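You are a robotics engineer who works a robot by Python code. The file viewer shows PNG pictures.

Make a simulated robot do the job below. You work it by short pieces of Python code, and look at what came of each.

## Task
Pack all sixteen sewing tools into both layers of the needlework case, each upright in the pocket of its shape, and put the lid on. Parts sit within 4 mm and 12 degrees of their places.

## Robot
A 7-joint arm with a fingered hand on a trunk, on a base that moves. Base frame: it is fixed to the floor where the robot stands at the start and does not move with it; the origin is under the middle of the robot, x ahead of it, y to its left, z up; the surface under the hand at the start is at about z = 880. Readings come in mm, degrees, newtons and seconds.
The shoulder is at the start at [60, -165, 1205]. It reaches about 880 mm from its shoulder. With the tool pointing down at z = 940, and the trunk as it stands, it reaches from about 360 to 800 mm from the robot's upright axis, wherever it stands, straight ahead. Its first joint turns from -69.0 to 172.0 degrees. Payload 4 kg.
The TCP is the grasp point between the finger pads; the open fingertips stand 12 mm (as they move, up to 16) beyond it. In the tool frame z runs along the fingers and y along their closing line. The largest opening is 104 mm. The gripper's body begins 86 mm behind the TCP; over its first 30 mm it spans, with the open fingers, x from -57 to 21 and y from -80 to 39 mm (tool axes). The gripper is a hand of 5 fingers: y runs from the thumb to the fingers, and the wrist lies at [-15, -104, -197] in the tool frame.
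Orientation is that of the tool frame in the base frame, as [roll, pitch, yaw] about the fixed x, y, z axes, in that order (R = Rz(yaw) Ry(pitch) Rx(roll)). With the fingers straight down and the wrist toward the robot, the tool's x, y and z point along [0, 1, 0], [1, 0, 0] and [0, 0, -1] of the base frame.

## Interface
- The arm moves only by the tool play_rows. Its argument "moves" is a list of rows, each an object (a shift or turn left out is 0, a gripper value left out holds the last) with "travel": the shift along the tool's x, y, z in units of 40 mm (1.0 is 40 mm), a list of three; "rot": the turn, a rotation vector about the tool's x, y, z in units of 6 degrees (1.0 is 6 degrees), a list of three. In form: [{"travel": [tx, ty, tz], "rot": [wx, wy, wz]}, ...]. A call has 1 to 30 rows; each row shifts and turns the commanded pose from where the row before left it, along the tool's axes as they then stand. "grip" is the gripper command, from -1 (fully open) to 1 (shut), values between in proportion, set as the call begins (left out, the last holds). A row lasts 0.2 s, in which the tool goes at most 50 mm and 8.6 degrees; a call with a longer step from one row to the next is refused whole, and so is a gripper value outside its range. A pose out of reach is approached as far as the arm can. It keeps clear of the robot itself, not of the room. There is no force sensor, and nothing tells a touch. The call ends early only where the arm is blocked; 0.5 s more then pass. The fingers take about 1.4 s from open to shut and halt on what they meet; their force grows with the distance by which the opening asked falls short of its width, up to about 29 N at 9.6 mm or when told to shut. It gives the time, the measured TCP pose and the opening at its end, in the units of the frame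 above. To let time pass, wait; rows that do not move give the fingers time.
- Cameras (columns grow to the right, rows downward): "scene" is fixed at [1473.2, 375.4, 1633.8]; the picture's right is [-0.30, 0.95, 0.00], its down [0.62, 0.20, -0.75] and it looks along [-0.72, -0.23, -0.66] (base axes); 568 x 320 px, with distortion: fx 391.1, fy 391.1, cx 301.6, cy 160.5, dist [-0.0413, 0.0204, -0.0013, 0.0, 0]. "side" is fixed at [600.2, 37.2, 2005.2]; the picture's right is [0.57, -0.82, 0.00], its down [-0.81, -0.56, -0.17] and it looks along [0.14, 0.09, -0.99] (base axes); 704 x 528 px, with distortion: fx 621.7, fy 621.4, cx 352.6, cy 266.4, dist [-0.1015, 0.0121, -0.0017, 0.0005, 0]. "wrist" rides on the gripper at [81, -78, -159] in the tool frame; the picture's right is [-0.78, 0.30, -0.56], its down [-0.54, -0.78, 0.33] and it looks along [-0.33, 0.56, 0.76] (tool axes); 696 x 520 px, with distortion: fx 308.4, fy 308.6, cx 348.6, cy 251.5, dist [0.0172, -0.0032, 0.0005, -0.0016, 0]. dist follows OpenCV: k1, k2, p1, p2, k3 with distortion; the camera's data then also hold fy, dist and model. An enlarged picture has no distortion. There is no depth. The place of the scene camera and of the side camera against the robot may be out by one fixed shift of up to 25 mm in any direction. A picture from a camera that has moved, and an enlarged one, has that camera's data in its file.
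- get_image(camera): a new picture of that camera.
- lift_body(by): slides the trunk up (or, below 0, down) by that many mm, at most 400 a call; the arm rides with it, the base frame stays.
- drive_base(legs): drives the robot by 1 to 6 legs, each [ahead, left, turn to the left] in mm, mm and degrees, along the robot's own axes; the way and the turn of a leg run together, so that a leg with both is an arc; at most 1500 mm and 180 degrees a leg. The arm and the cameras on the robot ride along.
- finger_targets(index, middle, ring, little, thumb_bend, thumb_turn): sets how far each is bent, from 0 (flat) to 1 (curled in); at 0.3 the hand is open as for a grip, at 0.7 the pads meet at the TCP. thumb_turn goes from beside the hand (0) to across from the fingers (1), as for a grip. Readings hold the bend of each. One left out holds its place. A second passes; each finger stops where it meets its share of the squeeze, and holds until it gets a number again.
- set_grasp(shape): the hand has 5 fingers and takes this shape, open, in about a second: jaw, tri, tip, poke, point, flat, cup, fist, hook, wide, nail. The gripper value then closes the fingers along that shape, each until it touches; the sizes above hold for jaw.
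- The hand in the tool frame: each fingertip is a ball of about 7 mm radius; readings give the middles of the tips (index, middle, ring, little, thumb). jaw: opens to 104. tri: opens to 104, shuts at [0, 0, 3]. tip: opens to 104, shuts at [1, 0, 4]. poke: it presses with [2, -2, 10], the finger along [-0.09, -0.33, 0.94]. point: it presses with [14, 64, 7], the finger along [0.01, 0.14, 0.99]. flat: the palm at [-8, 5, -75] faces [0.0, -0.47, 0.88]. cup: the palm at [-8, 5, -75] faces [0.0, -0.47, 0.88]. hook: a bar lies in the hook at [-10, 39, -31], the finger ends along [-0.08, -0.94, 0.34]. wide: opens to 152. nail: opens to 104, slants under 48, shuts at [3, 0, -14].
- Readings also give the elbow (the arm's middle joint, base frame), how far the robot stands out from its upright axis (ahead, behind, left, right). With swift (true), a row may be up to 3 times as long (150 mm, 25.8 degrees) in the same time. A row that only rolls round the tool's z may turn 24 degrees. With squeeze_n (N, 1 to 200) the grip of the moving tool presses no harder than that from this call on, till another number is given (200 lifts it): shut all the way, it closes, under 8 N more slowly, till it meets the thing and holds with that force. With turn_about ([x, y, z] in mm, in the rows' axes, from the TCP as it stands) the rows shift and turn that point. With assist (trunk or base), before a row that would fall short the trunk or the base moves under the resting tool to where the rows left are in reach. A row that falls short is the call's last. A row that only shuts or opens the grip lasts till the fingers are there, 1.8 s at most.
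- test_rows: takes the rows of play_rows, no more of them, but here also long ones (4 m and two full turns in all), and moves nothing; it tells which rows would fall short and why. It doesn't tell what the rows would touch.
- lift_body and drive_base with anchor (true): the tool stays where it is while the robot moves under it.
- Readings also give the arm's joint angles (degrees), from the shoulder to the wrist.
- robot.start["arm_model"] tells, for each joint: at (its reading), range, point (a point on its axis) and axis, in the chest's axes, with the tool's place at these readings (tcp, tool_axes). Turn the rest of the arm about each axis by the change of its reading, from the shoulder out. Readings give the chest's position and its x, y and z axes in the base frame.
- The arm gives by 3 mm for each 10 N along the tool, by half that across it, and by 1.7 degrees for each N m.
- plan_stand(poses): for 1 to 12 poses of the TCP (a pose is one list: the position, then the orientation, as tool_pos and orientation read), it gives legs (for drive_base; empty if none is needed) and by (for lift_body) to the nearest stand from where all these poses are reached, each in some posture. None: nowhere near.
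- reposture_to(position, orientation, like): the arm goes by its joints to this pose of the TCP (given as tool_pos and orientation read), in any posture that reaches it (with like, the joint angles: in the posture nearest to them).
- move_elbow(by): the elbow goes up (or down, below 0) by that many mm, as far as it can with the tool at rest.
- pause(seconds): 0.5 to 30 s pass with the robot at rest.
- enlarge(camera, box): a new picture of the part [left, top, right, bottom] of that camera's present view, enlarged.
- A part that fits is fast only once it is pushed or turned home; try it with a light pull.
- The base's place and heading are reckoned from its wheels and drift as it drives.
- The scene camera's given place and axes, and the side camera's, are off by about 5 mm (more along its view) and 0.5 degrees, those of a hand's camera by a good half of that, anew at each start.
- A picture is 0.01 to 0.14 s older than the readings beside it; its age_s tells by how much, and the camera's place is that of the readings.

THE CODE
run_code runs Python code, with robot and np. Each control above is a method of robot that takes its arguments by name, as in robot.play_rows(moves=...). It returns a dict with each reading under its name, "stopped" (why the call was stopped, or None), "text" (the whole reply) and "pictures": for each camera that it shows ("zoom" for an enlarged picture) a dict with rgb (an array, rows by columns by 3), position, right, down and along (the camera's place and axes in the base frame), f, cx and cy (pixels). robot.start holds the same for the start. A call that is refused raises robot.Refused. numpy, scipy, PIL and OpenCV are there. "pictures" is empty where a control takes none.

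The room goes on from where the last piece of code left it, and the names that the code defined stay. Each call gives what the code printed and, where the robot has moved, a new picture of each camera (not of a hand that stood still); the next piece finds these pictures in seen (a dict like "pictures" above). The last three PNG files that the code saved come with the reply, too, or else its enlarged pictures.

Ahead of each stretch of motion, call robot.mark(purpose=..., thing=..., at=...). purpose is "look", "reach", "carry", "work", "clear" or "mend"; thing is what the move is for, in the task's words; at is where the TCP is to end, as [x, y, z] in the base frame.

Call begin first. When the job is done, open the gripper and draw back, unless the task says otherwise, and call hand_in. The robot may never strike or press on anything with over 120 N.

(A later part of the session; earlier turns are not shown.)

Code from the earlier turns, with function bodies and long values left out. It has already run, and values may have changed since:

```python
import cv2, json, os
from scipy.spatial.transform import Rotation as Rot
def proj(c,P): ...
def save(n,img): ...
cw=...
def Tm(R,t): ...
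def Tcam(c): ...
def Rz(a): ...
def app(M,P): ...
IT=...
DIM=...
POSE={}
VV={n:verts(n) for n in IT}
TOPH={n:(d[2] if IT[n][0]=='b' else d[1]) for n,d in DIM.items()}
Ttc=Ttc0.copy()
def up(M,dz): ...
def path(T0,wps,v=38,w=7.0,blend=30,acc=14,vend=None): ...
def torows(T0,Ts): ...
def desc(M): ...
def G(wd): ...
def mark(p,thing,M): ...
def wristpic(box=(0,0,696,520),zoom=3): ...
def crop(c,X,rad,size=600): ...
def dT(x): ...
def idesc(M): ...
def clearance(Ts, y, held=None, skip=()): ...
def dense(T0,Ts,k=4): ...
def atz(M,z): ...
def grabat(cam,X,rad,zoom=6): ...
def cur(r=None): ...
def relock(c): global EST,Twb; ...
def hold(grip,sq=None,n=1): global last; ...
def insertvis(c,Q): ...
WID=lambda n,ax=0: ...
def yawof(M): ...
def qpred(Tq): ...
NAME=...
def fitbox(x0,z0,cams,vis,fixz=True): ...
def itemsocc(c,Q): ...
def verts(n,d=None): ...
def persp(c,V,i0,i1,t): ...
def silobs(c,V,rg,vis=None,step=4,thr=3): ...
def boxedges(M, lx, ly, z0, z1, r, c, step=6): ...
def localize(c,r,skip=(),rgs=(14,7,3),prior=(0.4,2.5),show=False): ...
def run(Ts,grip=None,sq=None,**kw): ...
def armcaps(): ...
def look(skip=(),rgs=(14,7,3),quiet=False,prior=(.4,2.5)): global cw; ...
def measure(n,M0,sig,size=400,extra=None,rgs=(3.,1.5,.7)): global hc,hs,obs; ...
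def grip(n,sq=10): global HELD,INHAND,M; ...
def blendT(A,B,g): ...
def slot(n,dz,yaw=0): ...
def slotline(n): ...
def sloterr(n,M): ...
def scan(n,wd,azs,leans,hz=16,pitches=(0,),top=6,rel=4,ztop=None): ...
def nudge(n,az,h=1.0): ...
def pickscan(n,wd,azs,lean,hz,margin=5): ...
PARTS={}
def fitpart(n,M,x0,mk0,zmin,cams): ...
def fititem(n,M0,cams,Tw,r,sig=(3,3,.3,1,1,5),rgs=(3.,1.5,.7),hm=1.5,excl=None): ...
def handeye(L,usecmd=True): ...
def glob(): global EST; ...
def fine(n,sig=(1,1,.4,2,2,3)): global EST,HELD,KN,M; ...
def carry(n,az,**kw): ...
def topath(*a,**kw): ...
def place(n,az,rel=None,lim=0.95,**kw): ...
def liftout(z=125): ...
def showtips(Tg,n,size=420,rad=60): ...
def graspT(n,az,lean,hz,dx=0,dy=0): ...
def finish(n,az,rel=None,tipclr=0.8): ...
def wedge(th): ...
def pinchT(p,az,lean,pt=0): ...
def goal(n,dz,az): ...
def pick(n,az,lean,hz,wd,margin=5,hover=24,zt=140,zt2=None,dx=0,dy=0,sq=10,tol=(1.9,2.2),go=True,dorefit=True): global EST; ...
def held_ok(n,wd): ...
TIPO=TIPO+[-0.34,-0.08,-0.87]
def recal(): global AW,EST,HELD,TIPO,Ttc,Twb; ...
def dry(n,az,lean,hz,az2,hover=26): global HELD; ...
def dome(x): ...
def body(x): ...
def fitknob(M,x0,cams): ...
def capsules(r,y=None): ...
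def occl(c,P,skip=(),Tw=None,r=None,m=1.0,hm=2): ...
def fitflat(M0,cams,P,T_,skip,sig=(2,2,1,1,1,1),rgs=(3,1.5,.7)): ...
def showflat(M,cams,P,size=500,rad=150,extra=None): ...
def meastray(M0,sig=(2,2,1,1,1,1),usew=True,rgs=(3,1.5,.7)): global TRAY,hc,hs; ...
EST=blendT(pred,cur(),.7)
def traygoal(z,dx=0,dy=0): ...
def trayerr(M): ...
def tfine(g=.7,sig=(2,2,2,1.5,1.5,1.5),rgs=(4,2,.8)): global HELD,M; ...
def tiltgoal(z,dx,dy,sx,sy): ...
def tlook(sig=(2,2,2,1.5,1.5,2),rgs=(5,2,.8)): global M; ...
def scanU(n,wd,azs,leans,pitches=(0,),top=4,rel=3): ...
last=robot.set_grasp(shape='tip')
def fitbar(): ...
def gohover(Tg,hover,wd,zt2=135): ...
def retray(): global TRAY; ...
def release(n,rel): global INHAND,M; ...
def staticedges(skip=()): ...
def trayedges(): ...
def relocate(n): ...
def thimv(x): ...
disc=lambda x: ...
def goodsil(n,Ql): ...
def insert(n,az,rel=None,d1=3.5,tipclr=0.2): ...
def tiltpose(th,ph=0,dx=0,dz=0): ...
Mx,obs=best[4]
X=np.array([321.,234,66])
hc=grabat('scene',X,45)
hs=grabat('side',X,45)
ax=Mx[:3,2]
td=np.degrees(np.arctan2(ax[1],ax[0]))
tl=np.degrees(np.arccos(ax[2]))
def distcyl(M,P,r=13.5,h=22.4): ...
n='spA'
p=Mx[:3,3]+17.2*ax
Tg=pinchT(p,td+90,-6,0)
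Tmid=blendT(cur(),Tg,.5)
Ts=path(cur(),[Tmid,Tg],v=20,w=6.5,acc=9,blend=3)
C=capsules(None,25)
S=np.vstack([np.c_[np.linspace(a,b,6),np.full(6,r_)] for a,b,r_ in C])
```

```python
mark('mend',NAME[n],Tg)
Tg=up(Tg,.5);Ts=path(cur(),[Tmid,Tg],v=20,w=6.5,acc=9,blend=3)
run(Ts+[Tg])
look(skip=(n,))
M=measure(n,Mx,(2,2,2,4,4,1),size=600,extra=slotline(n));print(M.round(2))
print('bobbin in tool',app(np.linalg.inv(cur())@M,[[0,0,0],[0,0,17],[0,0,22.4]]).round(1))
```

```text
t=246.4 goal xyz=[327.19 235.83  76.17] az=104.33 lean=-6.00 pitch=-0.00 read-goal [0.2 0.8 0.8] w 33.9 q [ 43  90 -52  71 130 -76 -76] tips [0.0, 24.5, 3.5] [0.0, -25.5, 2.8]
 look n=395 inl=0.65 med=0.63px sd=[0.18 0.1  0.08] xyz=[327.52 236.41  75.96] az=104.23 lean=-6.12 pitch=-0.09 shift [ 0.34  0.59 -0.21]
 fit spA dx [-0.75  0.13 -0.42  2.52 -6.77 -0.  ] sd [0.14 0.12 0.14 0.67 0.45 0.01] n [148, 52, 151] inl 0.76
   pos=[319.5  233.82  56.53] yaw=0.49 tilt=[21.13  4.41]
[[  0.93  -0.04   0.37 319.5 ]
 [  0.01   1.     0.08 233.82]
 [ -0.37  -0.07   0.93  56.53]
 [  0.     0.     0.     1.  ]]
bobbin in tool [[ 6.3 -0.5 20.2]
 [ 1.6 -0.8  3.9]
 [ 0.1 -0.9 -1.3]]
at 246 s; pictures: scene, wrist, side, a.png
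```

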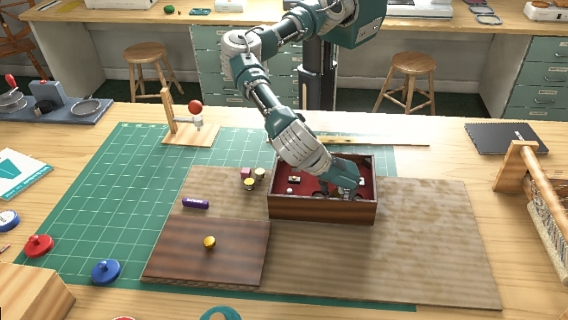

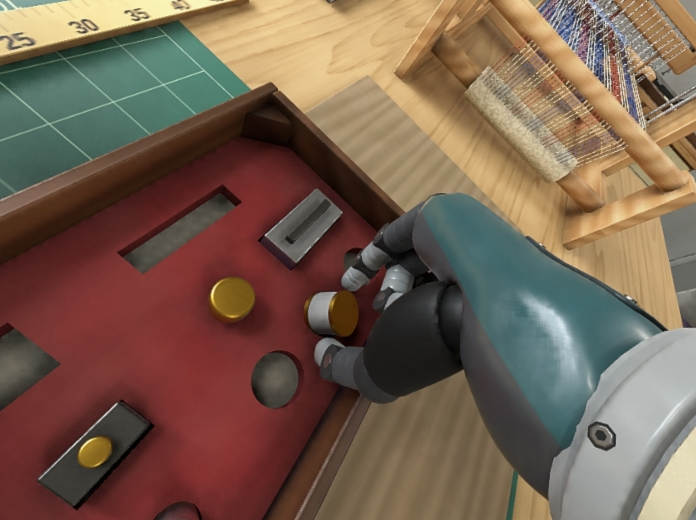

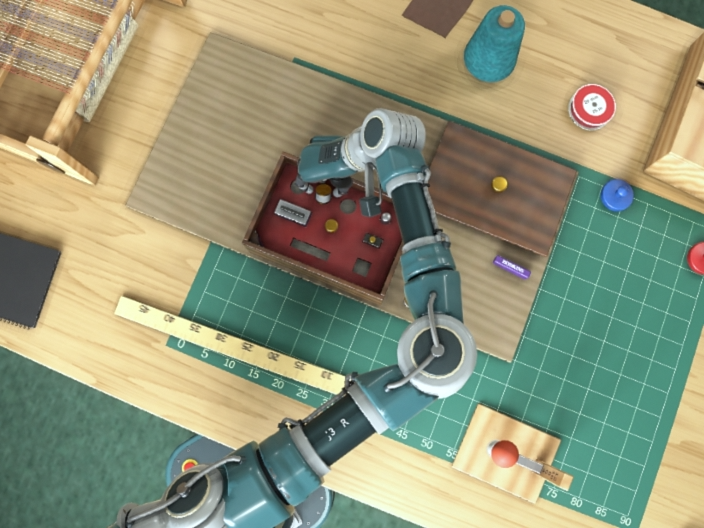

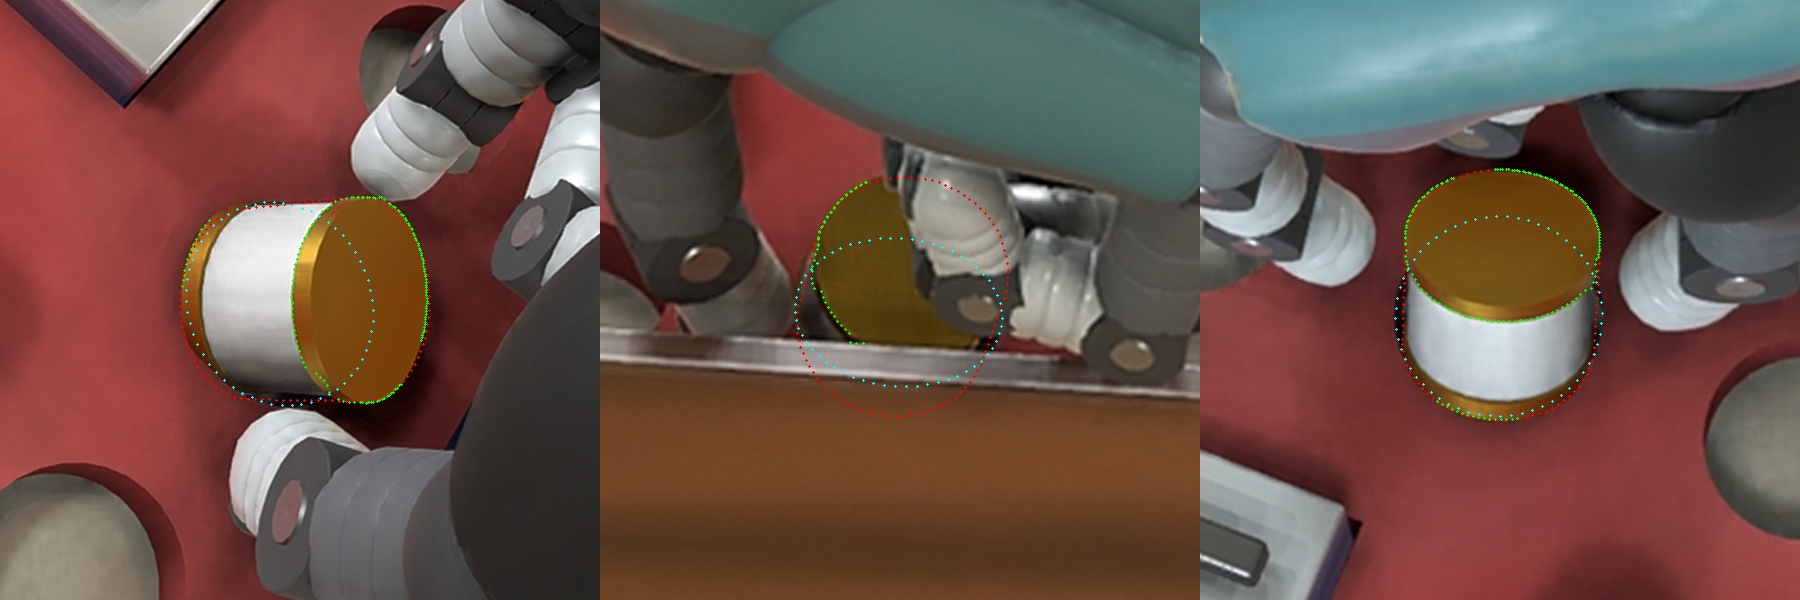

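```python
POSE[n]=M.copy();ax=M[:3,2];td=np.degrees(np.arctan2(ax[1],ax[0]));tl=np.degrees(np.arccos(ax[2]));print(td,tl)
p=M[:3,3]+16.7*ax;Tg=pinchT(p,103.5,-6,0);print((np.linalg.inv(cur())@Tg)[:3,3])
run([Tg,Tg])
hold(1,10)
look(skip=(n,),prior=(.2,1.))
M=measure(n,POSE[n],(2,2,2,4,4,.1),size=600,extra=slotline(n))
INHAND=n;HELD=np.linalg.inv(cur())@M;POSE[n]=M
print('bobbin in tool',app(HELD,[[0,0,0],[0,0,17],[0,0,22.4]]).round(1))
```

```text
11.779673429665738 22.127011414355167
[ 1.64 -0.23  0.83]
t=247.0 goal xyz=[325.92 235.77  75.31] az=103.50 lean=-6.00 pitch=-0.00 read-goal [-0.9  1.3 -0.4] w 33.9 q [ 42  90 -52  72 131 -75 -76] tips [0.0, 24.5, 3.5] [0.0, -25.5, 2.8]
t=248.4 None w 21.6 tips [0.3, 16.4, 4.0] [0.4, -19.0, 3.7]
 look n=446 inl=0.70 med=0.63px sd=[0.17 0.1  0.08] xyz=[325.76 236.37  75.25] az=103.99 lean=-6.13 pitch=-0.21 shift [-0.16  0.6  -0.06]
 fit spA dx [ 0.29  0.11 -0.11 -1.36 -1.86 -0.  ] sd [0.16 0.15 0.17 0.82 0.61 0.01] n [72, 36, 87] inl 0.81
   pos=[320.2  233.58  56.17] yaw=0.66 tilt=[19.33  5.74]
bobbin in tool [[ 4.  -1.3 19.6]
 [-0.2 -1.1  3.2]
 [-1.6 -1.  -2.1]]
at 248 s; pictures: scene, wrist, side, a.png
```

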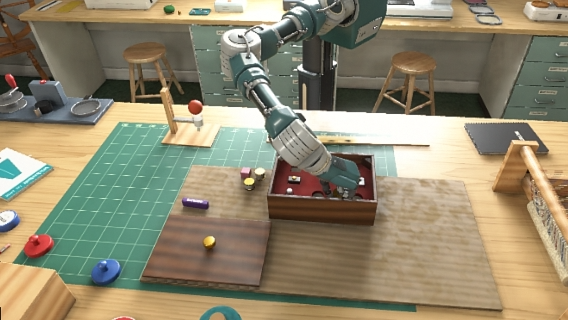

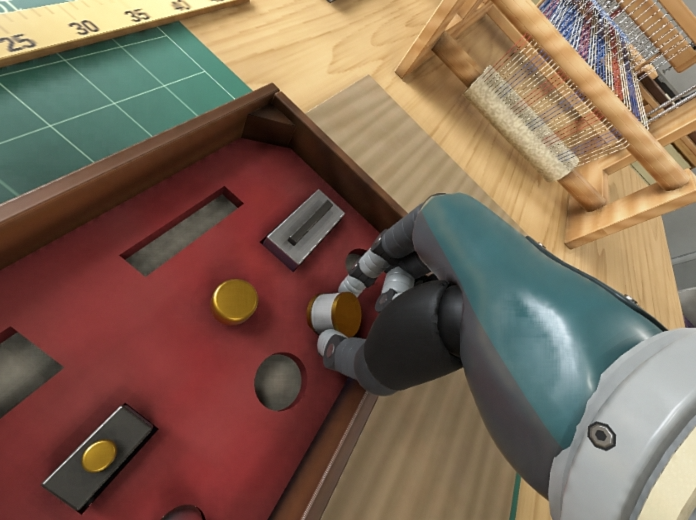

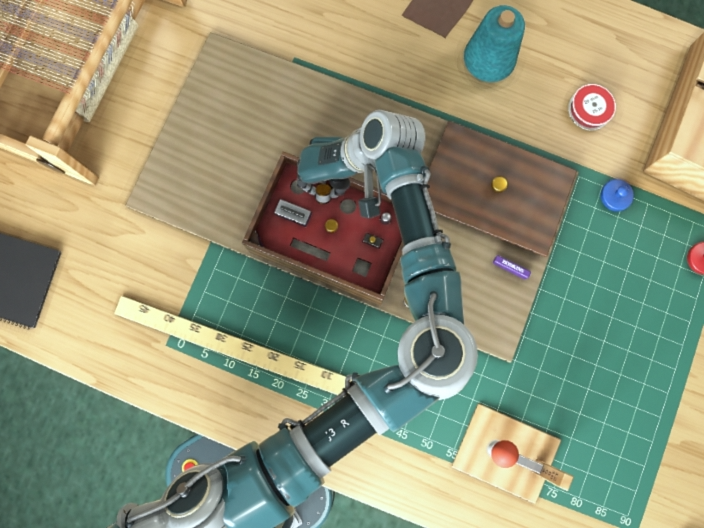

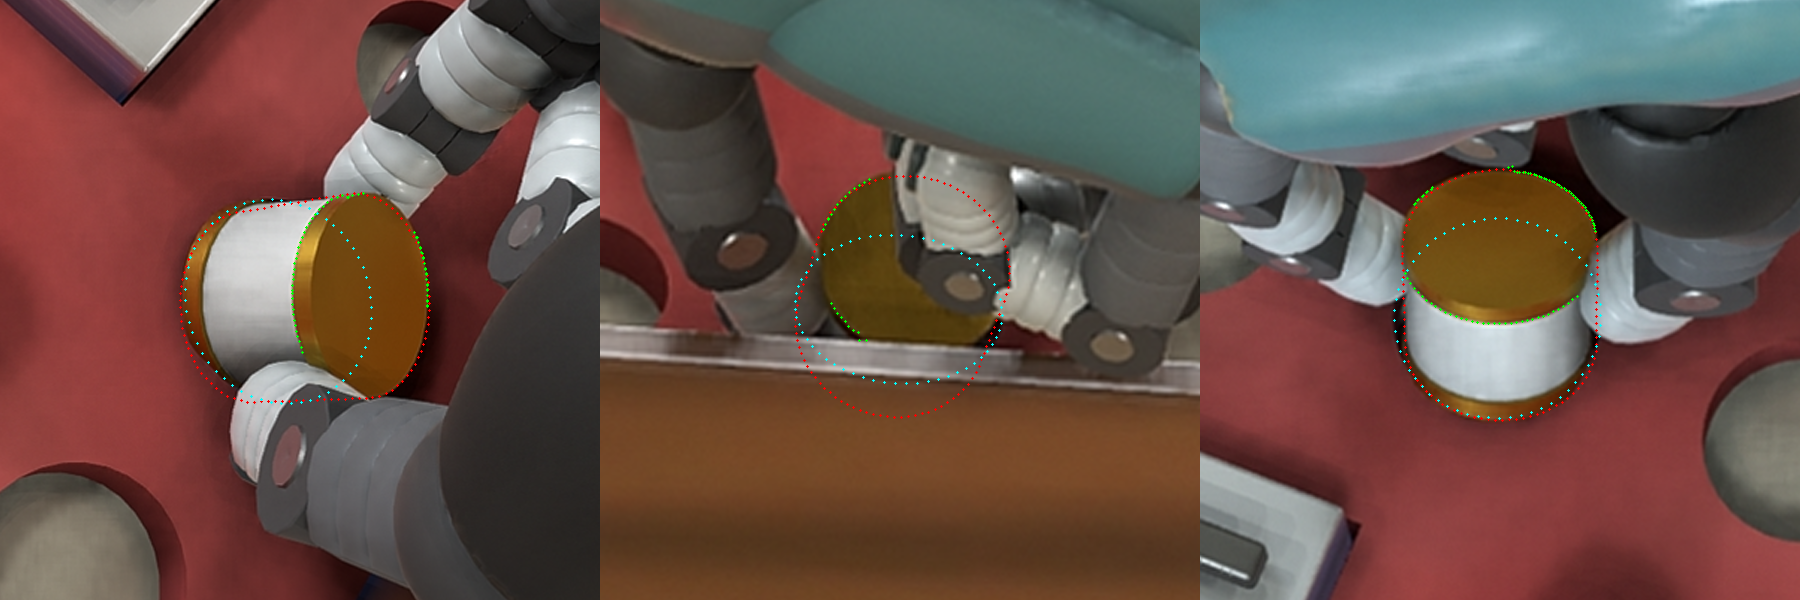

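```python
ax=M[:3,2];td=np.arctan2(ax[1],ax[0]);tl=np.degrees(np.arccos(ax[2]));u=np.array([np.cos(td),np.sin(td),0]);k=np.cross([0,0,1.],u)
c0=slot(n,0)[:3,3]
ne=M[:3,3]-13.5*Rot.from_rotvec(k*np.radians(tl)).apply(u);print('near edge now',((ne-c0)@u+14.5).round(2),((ne-c0)@k).round(2),(ne-c0)[2].round(2),tl)
def bob(th,a,z):
    R_=Rot.from_rotvec(k*np.radians(th-tl)).as_matrix()@M[:3,:3];e=c0+u*(a-14.5)+[0,0,z]
    return Tm(R_,e+13.5*Rot.from_rotvec(k*np.radians(th)).apply(u))
Ts=[bob(*a)@np.linalg.inv(HELD) for a in [(18.5,.5,0.),(15,.8,.8),(11,1.1,.8),(7,1.2,.3),(3.5,1.25,-1.2),(1,1.2,-3),(0,1.2,-4.2)]]
for t_ in Ts:print(desc(t_))
print(clearance(Ts,18,None,(n,)))
mark('mend',NAME[n],Ts[-1]);run(Ts+[Ts[-1]]);KN=0;fine(n,(1.5,1.5,1.5,5,5,.1))
```

```text
near edge now -0.03 -0.38 -1.31 20.609507238950282
xyz=[325.64 236.73  77.24] az=103.98 lean=-4.02 pitch=-0.12
xyz=[325.02 236.55  79.13] az=103.98 lean=-0.52 pitch=0.04
xyz=[324.19 236.3   80.29] az=103.99 lean=3.47 pitch=0.22
xyz=[323.09 235.97  80.87] az=104.01 lean=7.47 pitch=0.40
xyz=[322.04 235.66  80.25] az=104.04 lean=10.97 pitch=0.55
xyz=[321.18 235.41  79.03] az=104.07 lean=13.46 pitch=0.66
xyz=[320.84 235.31  78.05] az=104.08 lean=14.46 pitch=0.70
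{'tray': 3.8, 'wall': 12.6, 'silver': 17.7}
t=250.1 goal xyz=[320.84 235.31  78.05] az=104.08 lean=14.46 pitch=0.70 read-goal [ 0.3 -1.4  0.9] w 21.9 q [ 42 105 -63  92 140 -46 -90] tips [0.3, 16.4, 4.0] [0.4, -19.0, 3.7]
 look n=416 inl=0.83 med=0.38px sd=[0.07 0.08 0.07] xyz=[320.84 234.63  78.79] az=103.84 lean=14.27 pitch=0.83 shift [-0.01 -0.68  0.74]
 fit spA dx [-1.07  0.34  0.7   1.55  4.9  -0.  ] sd [0.19 0.19 0.13 0.74 0.8  0.01] n [76, 65, 0] inl 0.84
   pos=[319.65 234.57  59.54] yaw=1.47 tilt=[ 5.14 -1.5 ]
  => spA off=[-2.25  0.06] dz=-2.70 yaw=0.00 tilt=[ 5.2 -1.4] worst=2.25
at 250 s; pictures: scene, wrist, side, a.png
```

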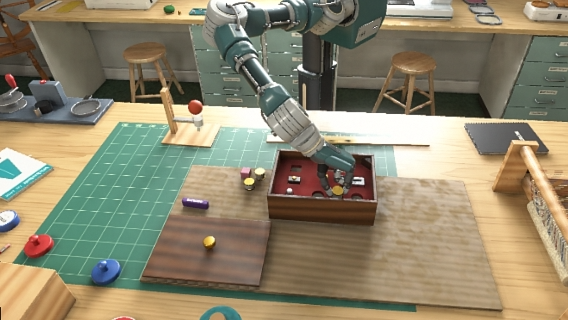

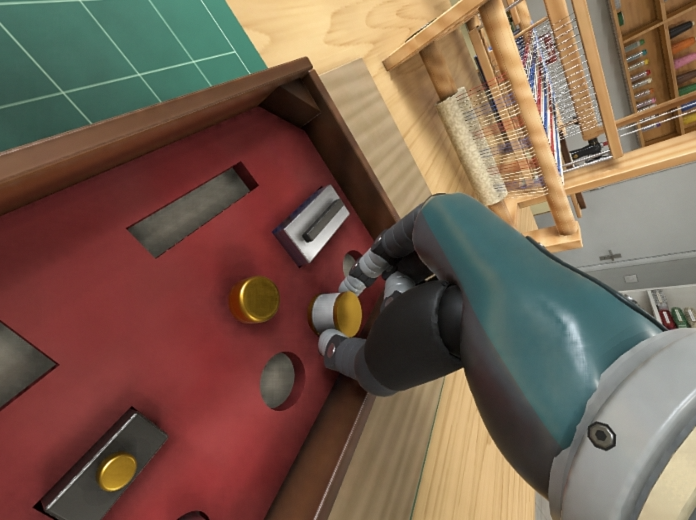

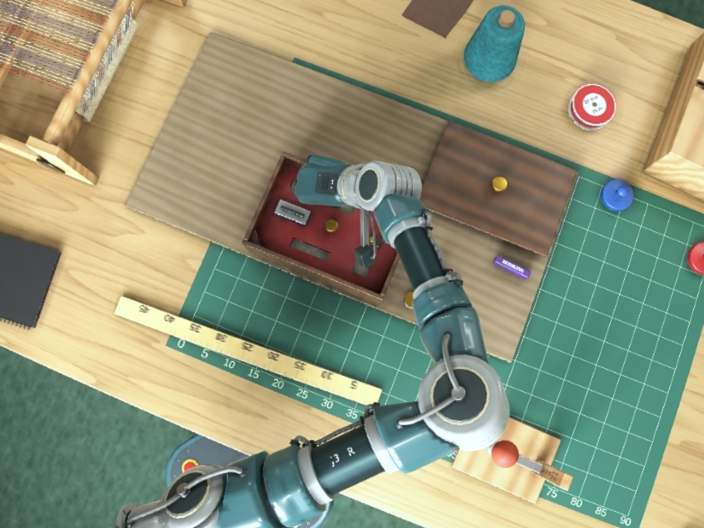

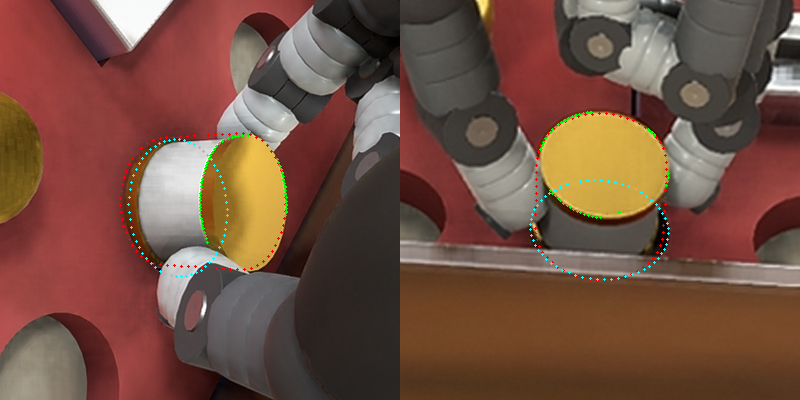

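```python
X=np.array([318.,234,66])
a=crop(cw,X,24,800);b=crop(hc,X,28,800)
im=a['rgb'].copy()
for u_ in proj(a,slotline(n)): cv2.circle(im,tuple(np.round(u_).astype(int)),1,(0,255,255),-1)
gam=lambda im:(255*(im/255.)**.65).astype(np.uint8)
save('a.png',np.hstack([gam(a['rgb']),gam(im)]));save('b.png',gam(b['rgb']))
print(cw['position'])
```

```text
[227.74 131.14 209.23]
at 250 s; pictures: a.png, b.png
```

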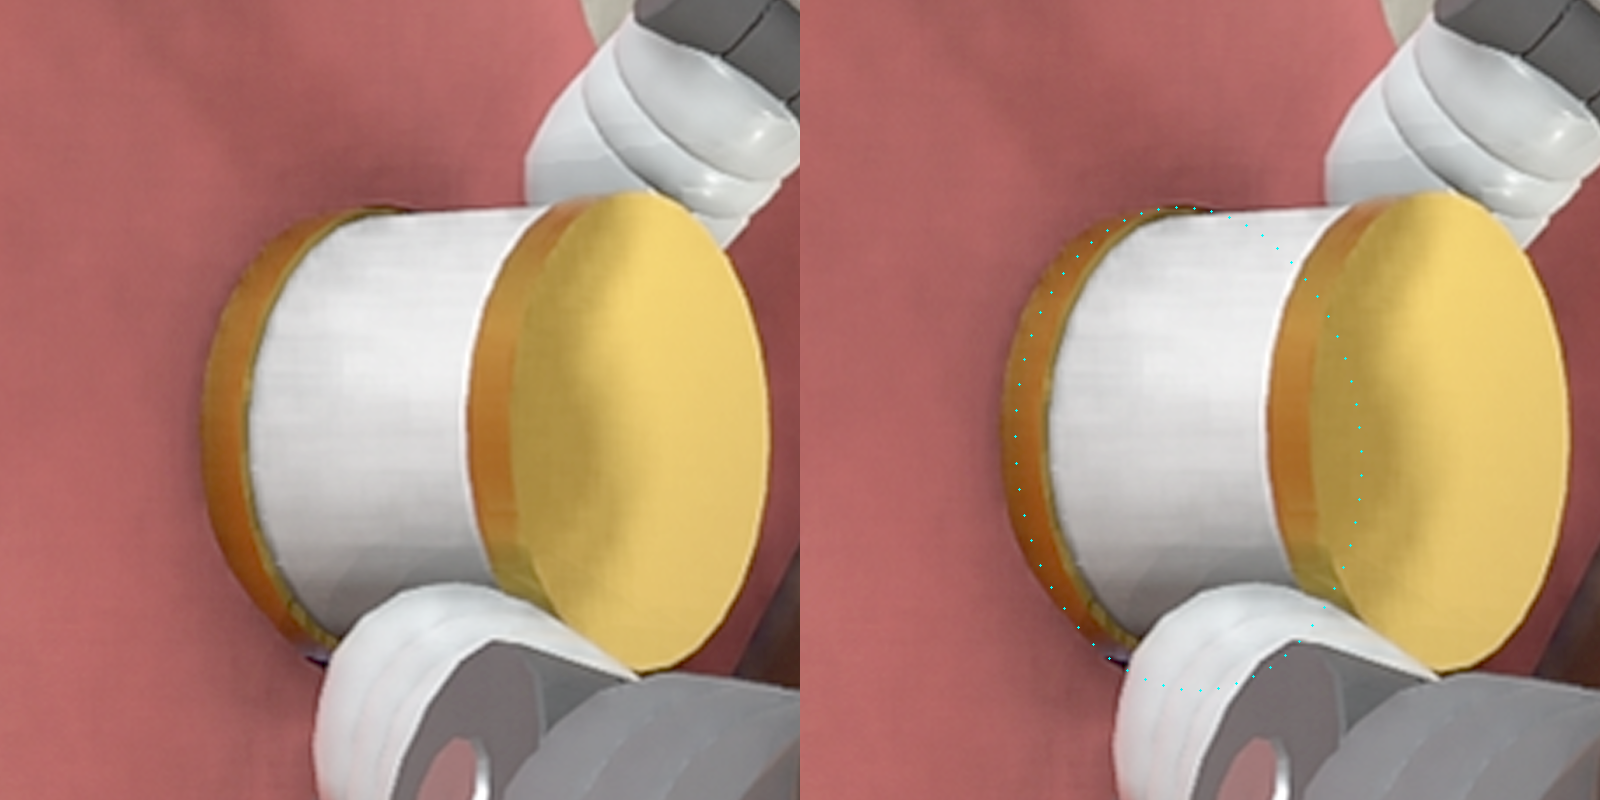

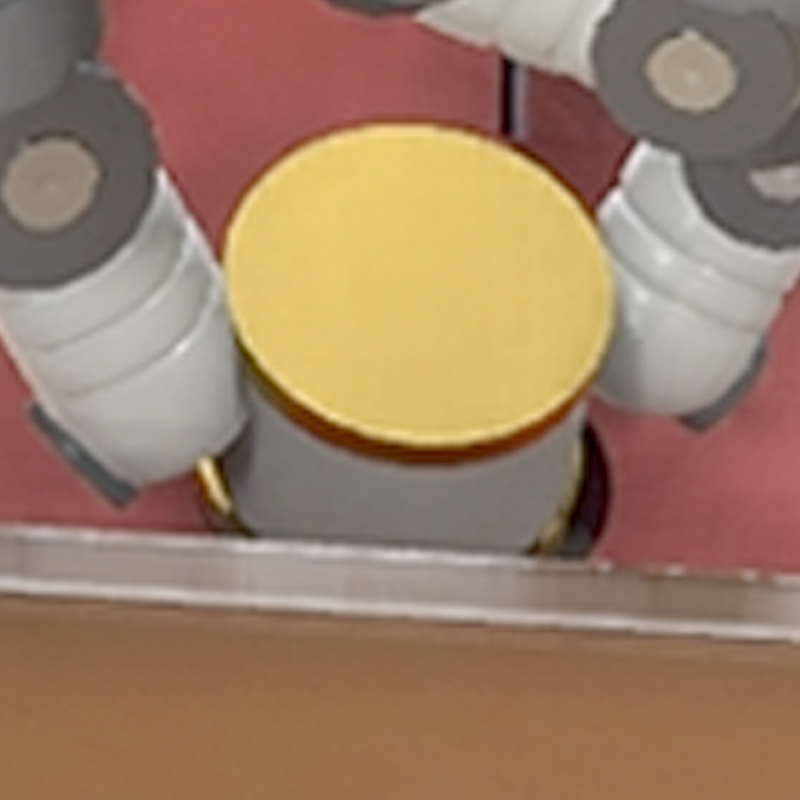

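```python
from scipy.ndimage import map_coordinates,gaussian_filter
from scipy.optimize import least_squares
def ringpts(r_,z,a): return np.c_[r_*np.cos(a),r_*np.sin(a),np.full(len(a),z)]
def bobrings(g):
    R_,H,t,r2=g;return [(R_,H),(R_,H-t),(r2,t),(R_,0.)]
def bobobs(c,M,g,rg,Tw,r,rings=(0,1,2,3),sg=1.5):
    im=gaussian_filter(cv2.cvtColor(c['rgb'],cv2.COLOR_RGB2LAB).astype(float),(sg,sg,0));out=[]
    cl=app(np.linalg.inv(M),[c['position']])[0];a0=np.arctan2(cl[1],cl[0]);pm=c['f']/np.linalg.norm(cl)
    for k_ in rings:
        r_,z=bobrings(g)[k_];a=a0+np.radians(np.arange(-180,180,4.) if k_==0 else np.arange(-76,77,4.))
        Q=app(M,ringpts(r_,z,a));uv=proj(c,Q);tn=proj(c,app(M,ringpts(r_,z,a+.01)))-uv;tn/=np.linalg.norm(tn,axis=1)[:,None];nn=np.c_[tn[:,1],-tn[:,0]]
        s=np.arange(-rg*pm,rg*pm+.01,.25);P=uv[:,None]+s[None,:,None]*nn[:,None]
        v=np.stack([map_coordinates(im[...,j],[P[...,1],P[...,0]],order=1,mode='nearest') for j in range(3)],-1)
        gr=np.linalg.norm(np.gradient(v,axis=1),axis=2)*4*pm;j=gr.argmax(1);ok=(j>1)&(j<len(s)-2)&(gr.max(1)>25)
        ok&=~occl(c,Q,('spA','spB','spC','tray'),Tw,r,hm=.3) 
        out.append((k_,a[ok],P[np.arange(len(a)),j][ok],nn[ok],pm))
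    return out
def bobres(c,M,g,O):
    return np.concatenate([((proj(c,app(M,ringpts(*bobrings(g)[k_],a)))-P)*nn).sum(1)/pm for k_,a,P,nn,pm in O if len(a)]+[np.zeros(0)])
def bobshow(c,M,g,O):
    im=gam(c['rgb'])
    for k_,a,P,nn,pm in O:
        if not len(a): continue
        for u_ in P: cv2.circle(im,tuple(np.round(u_).astype(int)),2,(0,200,0),-1)
        for u_ in proj(c,app(M,ringpts(*bobrings(g)[k_],a))): cv2.circle(im,tuple(np.round(u_).astype(int)),1,(0,0,255),-1)
    return im
def bobfit(cs,M0,g0,sig,sg_,rgs=(1.2,.8,.5),rings=None,wts=None,Tw=None,r=None):
    piv=Tm(np.eye(3),[0,0,15.]);ip=np.linalg.inv(piv);mk=lambda x:M0@piv@dT(np.r_[x[:5],0])@ip;x=np.zeros(9);S=np.r_[sig,sg_]
    Tw=cur() if Tw is None else Tw;r=last if r is None else r
    for rg in rgs:
        OO=[bobobs(c,mk(x),g0+x[5:],rg,Tw,r,rings=(rings[i] if rings else (0,1,2,3))) for i,c in enumerate(cs)]
        f=lambda x:np.concatenate([bobres(c,mk(x),g0+x[5:],O)/(wts[i] if wts else .12) for i,(c,O) in enumerate(zip(cs,OO))])
        def ff(x):
            e=f(x);k_=max(1.,rg*2);return np.r_[np.sign(e)*k_*np.sqrt(np.log1p((e/k_)**2)),2*x/S]
        res=least_squares(ff,x);x=res.x
    cov=np.linalg.inv(res.jac.T@res.jac)*4;print(' bob',idesc(mk(x)),'g',(g0+x[5:]).round(2),'sd',np.sqrt(np.diag(cov)).round(2),'inl %.2f'%(np.abs(f(x))<1.5).mean())
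    return mk(x),g0+x[5:],OO
g0=np.array([13.5,22.4,3.,12.5]);a=crop(cw,X,24,700);b=crop(hc,X,28,700)
M1,g1,OO=bobfit([a],M,g0,(3,3,3,8,8),(.001,2,1,1))
def lowedge(M1,g1):
    P=app(M1,ringpts(g1[0],0,np.radians(np.arange(0,360,5.))));i=P[:,2].argmax();c0=slot(n,0)[:3,3];d=np.hypot(*(P[:,:2]-c0[:2]).T);j=d.argmax();print('  highest bottom edge',(P[i]-c0).round(2),'outermost',(P[j]-c0).round(2),d[j].round(2))
lowedge(M1,g1)
M2,g2,OO2=bobfit([a,b],M1,g1,(3,3,3,8,8),(1,2,1,1),rings=[(0,1,2,3),(0,1)],wts=[.12,.25]);lowedge(M2,g2)
save('a.png',np.hstack([bobshow(a,M2,g2,OO2[0]),bobshow(b,M2,g2,OO2[1])]))
```

```text
 bob pos=[319.1  233.22  62.43] yaw=1.46 tilt=[ 4.81 -0.77] g [13.5  20.64  3.36 12.81] sd [0.71 0.68 1.12 0.37 0.42 0.   0.34 0.3  0.2 ] inl 0.86
  highest bottom edge [-16.11   0.74   1.35] outermost [-14.86  -7.28   1.13] 16.54
 bob pos=[319.82 234.02  61.32] yaw=1.46 tilt=[ 4.97 -0.66] g [13.65 20.69  3.13 12.8 ] sd [0.08 0.09 0.18 0.34 0.32 0.07 0.17 0.25 0.15] inl 0.88
  highest bottom edge [-15.53   1.57   0.28] outermost [-15.41  -3.17   0.22] 15.73
at 250 s; pictures: a.png
```

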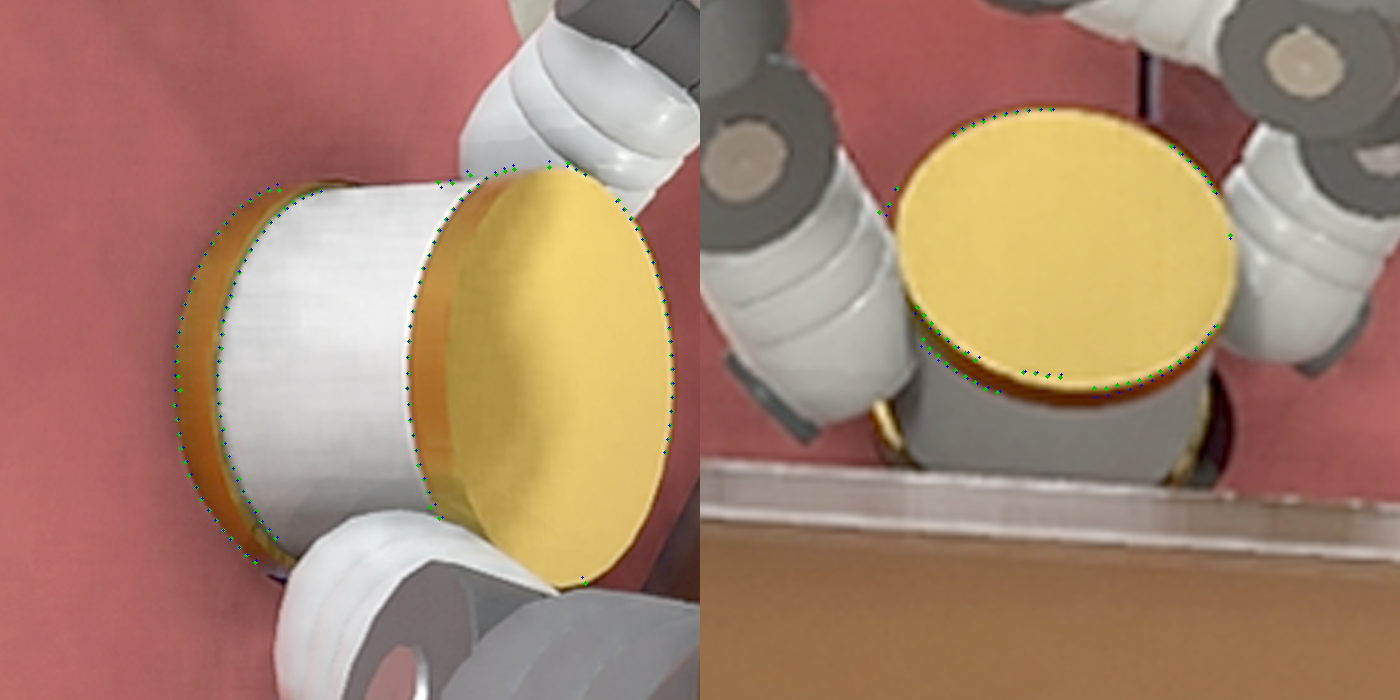

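```python
GB=np.array([13.6,20.75,3.1,12.8])
for m in ('spA','spB','spC'):
    VV[m]=VV[m]*[13.6/13.5,13.6/13.5,20.75/22.4];P_=PARTS[m][0].copy();P_[:,:2]*=13.6/13.5;P_[:,2]-=22.4-20.75;PARTS[m]=(P_,PARTS[m][1]);TOPH[m]=21.
    IT[m][1]=[27.2,20.75,.3]
    if isinstance(DIM.get(m),(list,np.ndarray)): print(DIM[m])
def bobmeas(n,M0,sig=(1.5,1.5,1.5,5,5),wr=(0,1,2,3),rgs=(1.2,.8,.5)):
    global hc,hs
    X=M0[:3,3]+[0,0,10];hc=grabat('scene',X,45);hs=grabat('side',X,45);cs=[crop(c,X,26,560) for c in (cw,hc,hs)]
    M,g,OO=bobfit(cs,M0,GB,sig,(.001,.001,.001,.001),rings=[wr,(0,1),(0,)],wts=[.12,.3,.3],rgs=rgs)
    ims=[]
    for c,O in zip(cs,OO):
        if c is cs[0] or sum(len(o[1]) for o in O)>8:
            im=bobshow(c,M,g,O)
            if abs(M0[1,3]-200)<120:
                for u_ in proj(c,slotline(n)): cv2.circle(im,tuple(np.round(u_).astype(int)),1,(0,255,255),-1)
            ims.append(im)
    save('a.png',np.hstack(ims));return M
def fineb(n,**kw):
    global HELD,EST,KN,M
    pred=cur();look();M=bobmeas(n,cur()@HELD,**kw);HELD=np.linalg.inv(cur())@M;POSE[n]=M;lowedge(M,GB)
    print('  bobbin in tool',app(HELD,[[0,0,15]]).round(1))
    KN+=1;EST=blendT(pred,cur(),[.75,.5,.45][min(KN-1,2)]);return sloterr(n,M)
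Tmeas=Tcam(cw)@np.linalg.inv(Ttc) ;print(desc(Tmeas),desc(cur()))
M=M2.copy();HELD=np.linalg.inv(Tmeas)@M;POSE[n]=M;print(app(HELD,[[0,0,15]]))
EST=blendT(Ts[-1],Tmeas,.45);print(desc(cur()))
ax=M[:3,2];td=np.arctan2(ax[1],ax[0]);tl=np.degrees(np.arccos(ax[2]));u=np.array([np.cos(td),np.sin(td),0]);k=np.cross([0,0,1.],u)
def bob(th,a,z):
    R_=Rot.from_rotvec(k*np.radians(th-tl)).as_matrix()@M[:3,:3];e=c0+u*(a-14.5)+[0,0,z]
    return Tm(R_,e+13.6*Rot.from_rotvec(k*np.radians(th)).apply(u))
ne=M[:3,3]-13.6*Rot.from_rotvec(k*np.radians(tl)).apply(u);print('near edge now',((ne-c0)@u+14.5).round(2),((ne-c0)@k).round(2),(ne-c0)[2].round(2),tl)
Ts=[bob(*a)@np.linalg.inv(HELD) for a in [(4.5,-.3,.8),(3,1.15,.7)]]
for t_ in Ts:print(desc(t_))
assert np.linalg.norm(Tmeas[:3,3]-[320.84,234.63,78.79])<.1
run(Ts+[Ts[-1]]);KN=1;fineb(n)
```

```text
[27, 22.4, 0.3]
[27, 22.4, 0.3]
[27, 22.4, 0.3]
xyz=[320.84 234.63  78.79] az=103.84 lean=14.27 pitch=0.83 xyz=[320.84 234.8   78.6 ] az=103.90 lean=14.32 pitch=0.80
[[ 0.53 -0.86  2.45]]
xyz=[320.84 235.    78.38] az=103.97 lean=14.38 pitch=0.76
near edge now -1.06 -0.73 0.28 5.022307561864765
xyz=[321.53 235.27  79.44] az=103.84 lean=14.76 pitch=0.64
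xyz=[322.54 235.14  79.71] az=103.85 lean=16.16 pitch=0.09
t=250.9 goal xyz=[322.54 235.14  79.71] az=103.85 lean=16.16 pitch=0.09 read-goal [ 0.6 -0.6 -1.6] w 21.9 q [ 42 106 -64  93 140 -44 -91] tips [0.3, 16.4, 4.0] [0.4, -19.0, 3.7]
 look n=428 inl=0.82 med=0.43px sd=[0.07 0.08 0.07] xyz=[322.66 234.29  78.61] az=103.99 lean=16.17 pitch=0.46 shift [ 0.12 -0.85 -1.09]
 bob pos=[322.36 234.18  60.92] yaw=1.57 tilt=[ 2.08 -1.97] g [13.6  20.75  3.1  12.8 ] sd [0.07 0.08 0.09 0.3  0.25 0.   0.   0.   0.  ] inl 0.82
  highest bottom edge [-9.4   9.04 -0.64] outermost [11.79 -7.79 -1.98] 14.13
  bobbin in tool [[ 0.7 -0.7  2.6]]
  => spA off=[ 0.46 -0.3 ] dz=-1.31 yaw=0.00 tilt=[ 2.1 -1.9] worst=0.55
at 251 s; pictures: scene, wrist, side, a.png
```

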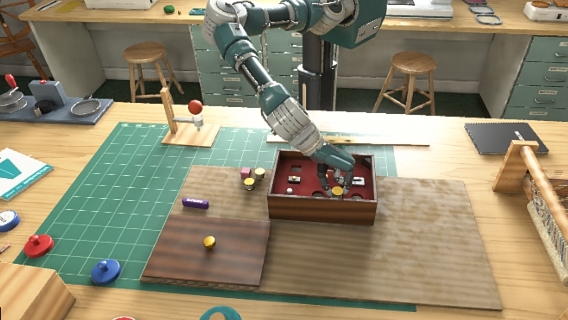

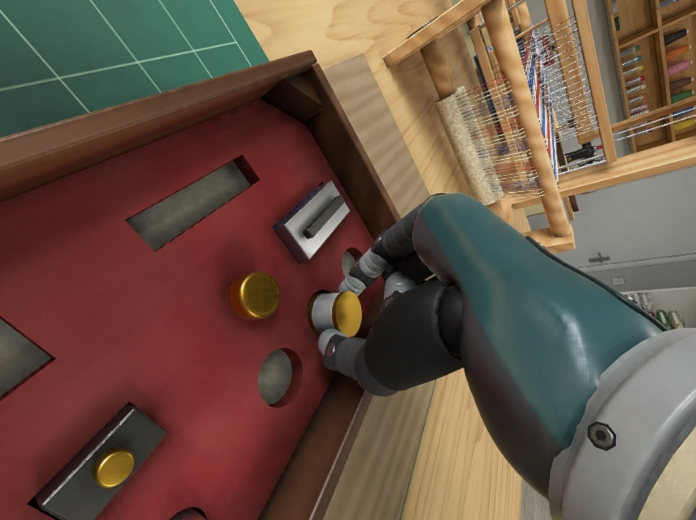

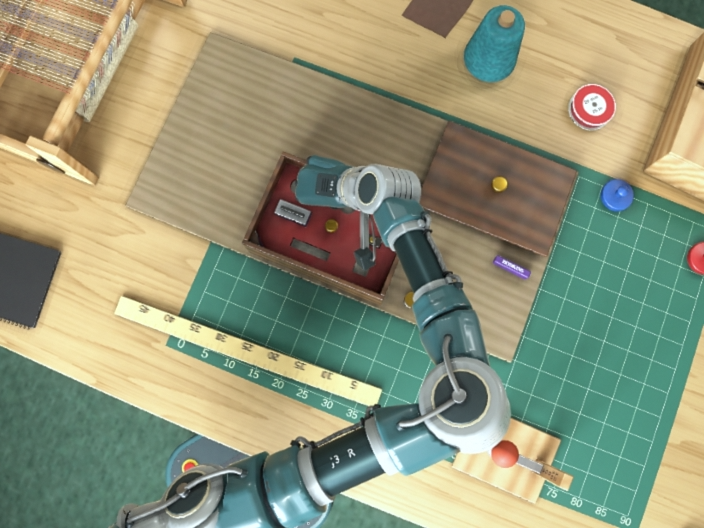

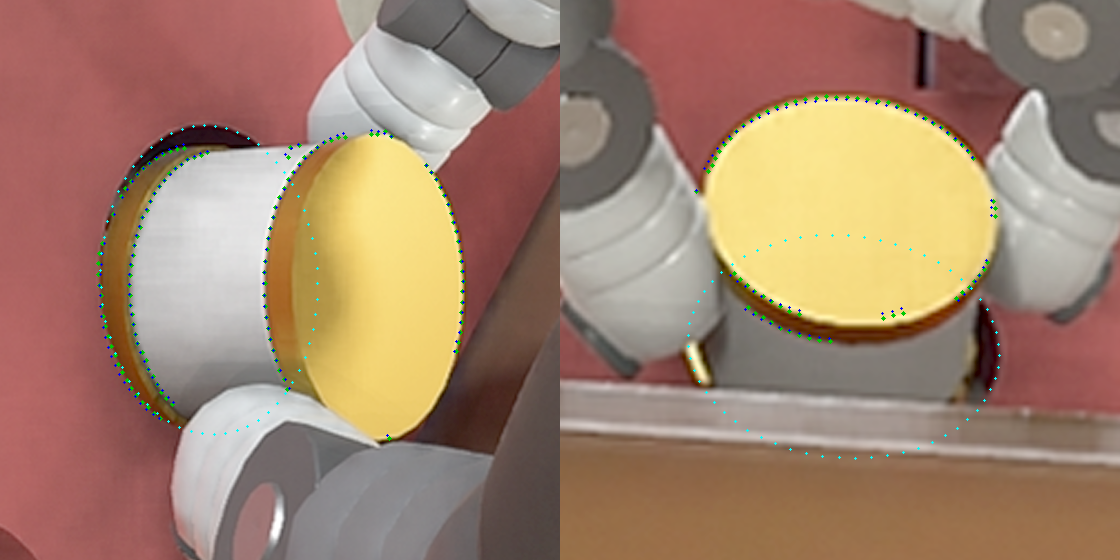

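```python
ft=np.array(last['fingertips'])[[0,4]];low=app(goal(n,0,104),ft)[:,2].min()-7-slot(n,0)[2,3];print(low)
dep=min(9.6,low-1.5);Tc=goal(n,-dep,104);mark('mend',NAME[n],Tc)
run(path(cur(),[Tc],v=3.0,acc=4));fineb(n,wr=(0,1))
```

```text
6.219377264644329
t=251.8 goal xyz=[321.56 235.2   75.19] az=104.00 lean=17.71 pitch=-1.95 read-goal [-0.7  0.5  0.5] w 21.9 q [ 40 106 -63  96 136 -41 -88] tips [0.3, 16.4, 4.0] [0.4, -19.0, 3.7]
 look n=421 inl=0.77 med=0.50px sd=[0.07 0.08 0.07] xyz=[321.3  234.86  75.52] az=103.96 lean=17.58 pitch=-1.56 shift [-0.26 -0.34  0.32]
 bob pos=[321.72 234.17  57.84] yaw=1.52 tilt=[-0.34 -0.38] g [13.6  20.75  3.1  12.8 ] sd [0.09 0.11 0.09 0.37 0.4  0.   0.   0.   0.  ] inl 0.88
  highest bottom edge [ 9.18  9.55 -4.28] outermost [ -6.67 -12.27  -4.52] 13.96
  bobbin in tool [[ 0.7 -0.8  2.6]]
  => spA off=[-0.18 -0.32] dz=-4.40 yaw=0.00 tilt=[-0.3 -0.4] worst=0.36
at 252 s; pictures: scene, wrist, side, a.png
```

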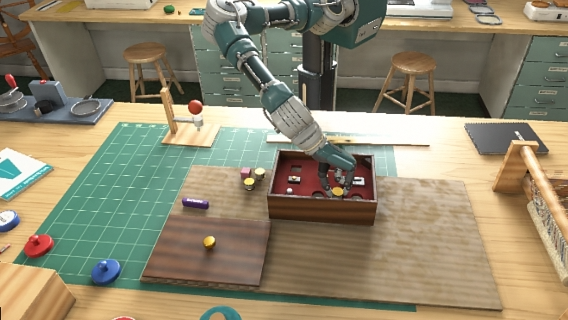

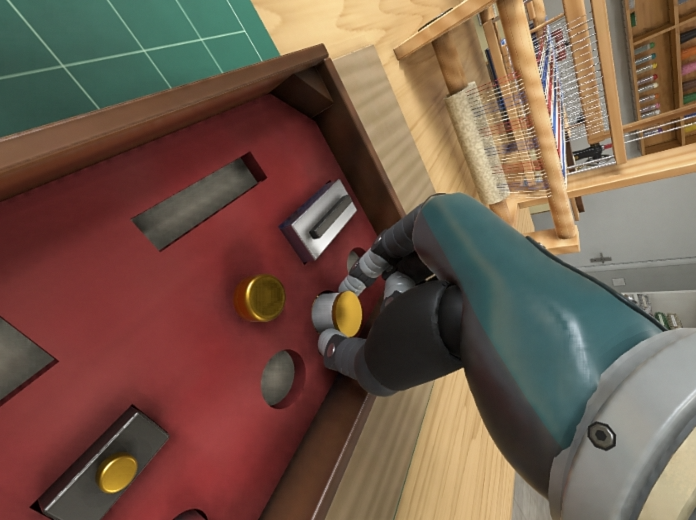

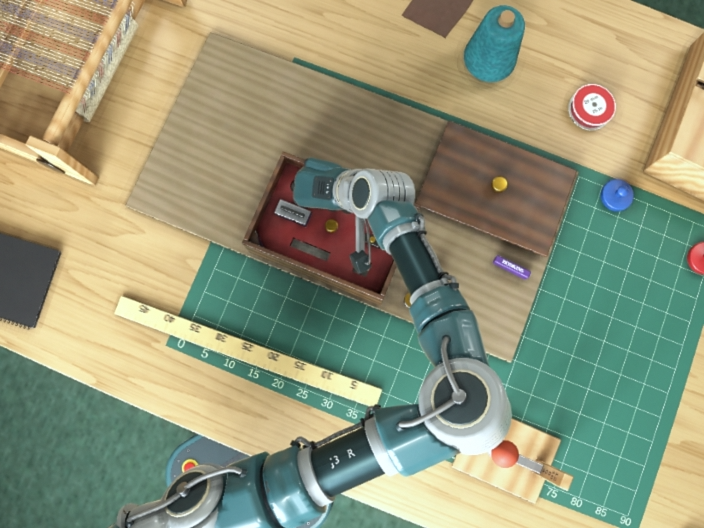

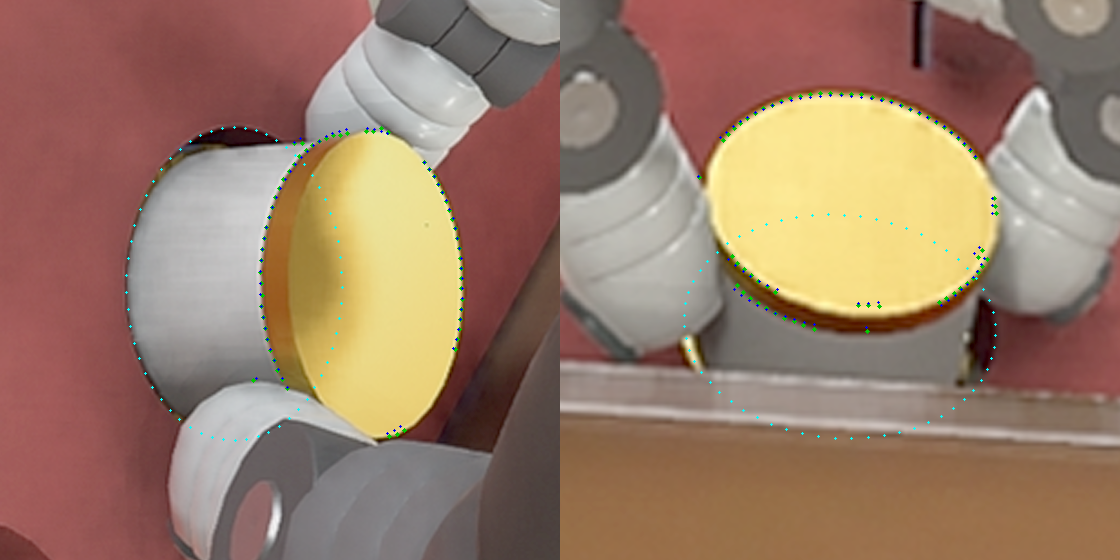

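```python
def releaseb(n,rel):
    global INHAND,M
    mark('clear',NAME[n],up(cur(),60));M0=cur()@HELD;hold(G(rel));INHAND=None
    POSE[n]=Tm(Rz(yawof(M0)),slot(n,-10)[:3,3]);look(skip=(n,),prior=(.3,1.5))
    M=bobmeas(n,POSE[n],(1,1,3,3,3),wr=(0,1),rgs=(1.6,1.,.6));sloterr(n,M);POSE[n]=M
releaseb(n,35)
```

```text
t=253.3 None w 38.4 tips [0.3, 27.0, 3.9] [0.0, -24.5, 2.2]
 look n=424 inl=0.80 med=0.49px sd=[0.07 0.07 0.07] xyz=[320.85 234.87  75.19] az=103.91 lean=18.01 pitch=-2.06 shift [-0.59 -0.18 -0.15]
 bob pos=[321.66 233.28  53.52] yaw=1.55 tilt=[0.39 0.6 ] g [13.6  20.75  3.1  12.8 ] sd [0.06 0.06 0.06 0.27 0.25 0.   0.   0.   0.  ] inl 0.96
  => spA off=[-0.23 -1.21] dz=-8.72 yaw=0.00 tilt=[0.4 0.6] worst=1.23
at 253 s; pictures: scene, wrist, side, a.png
```

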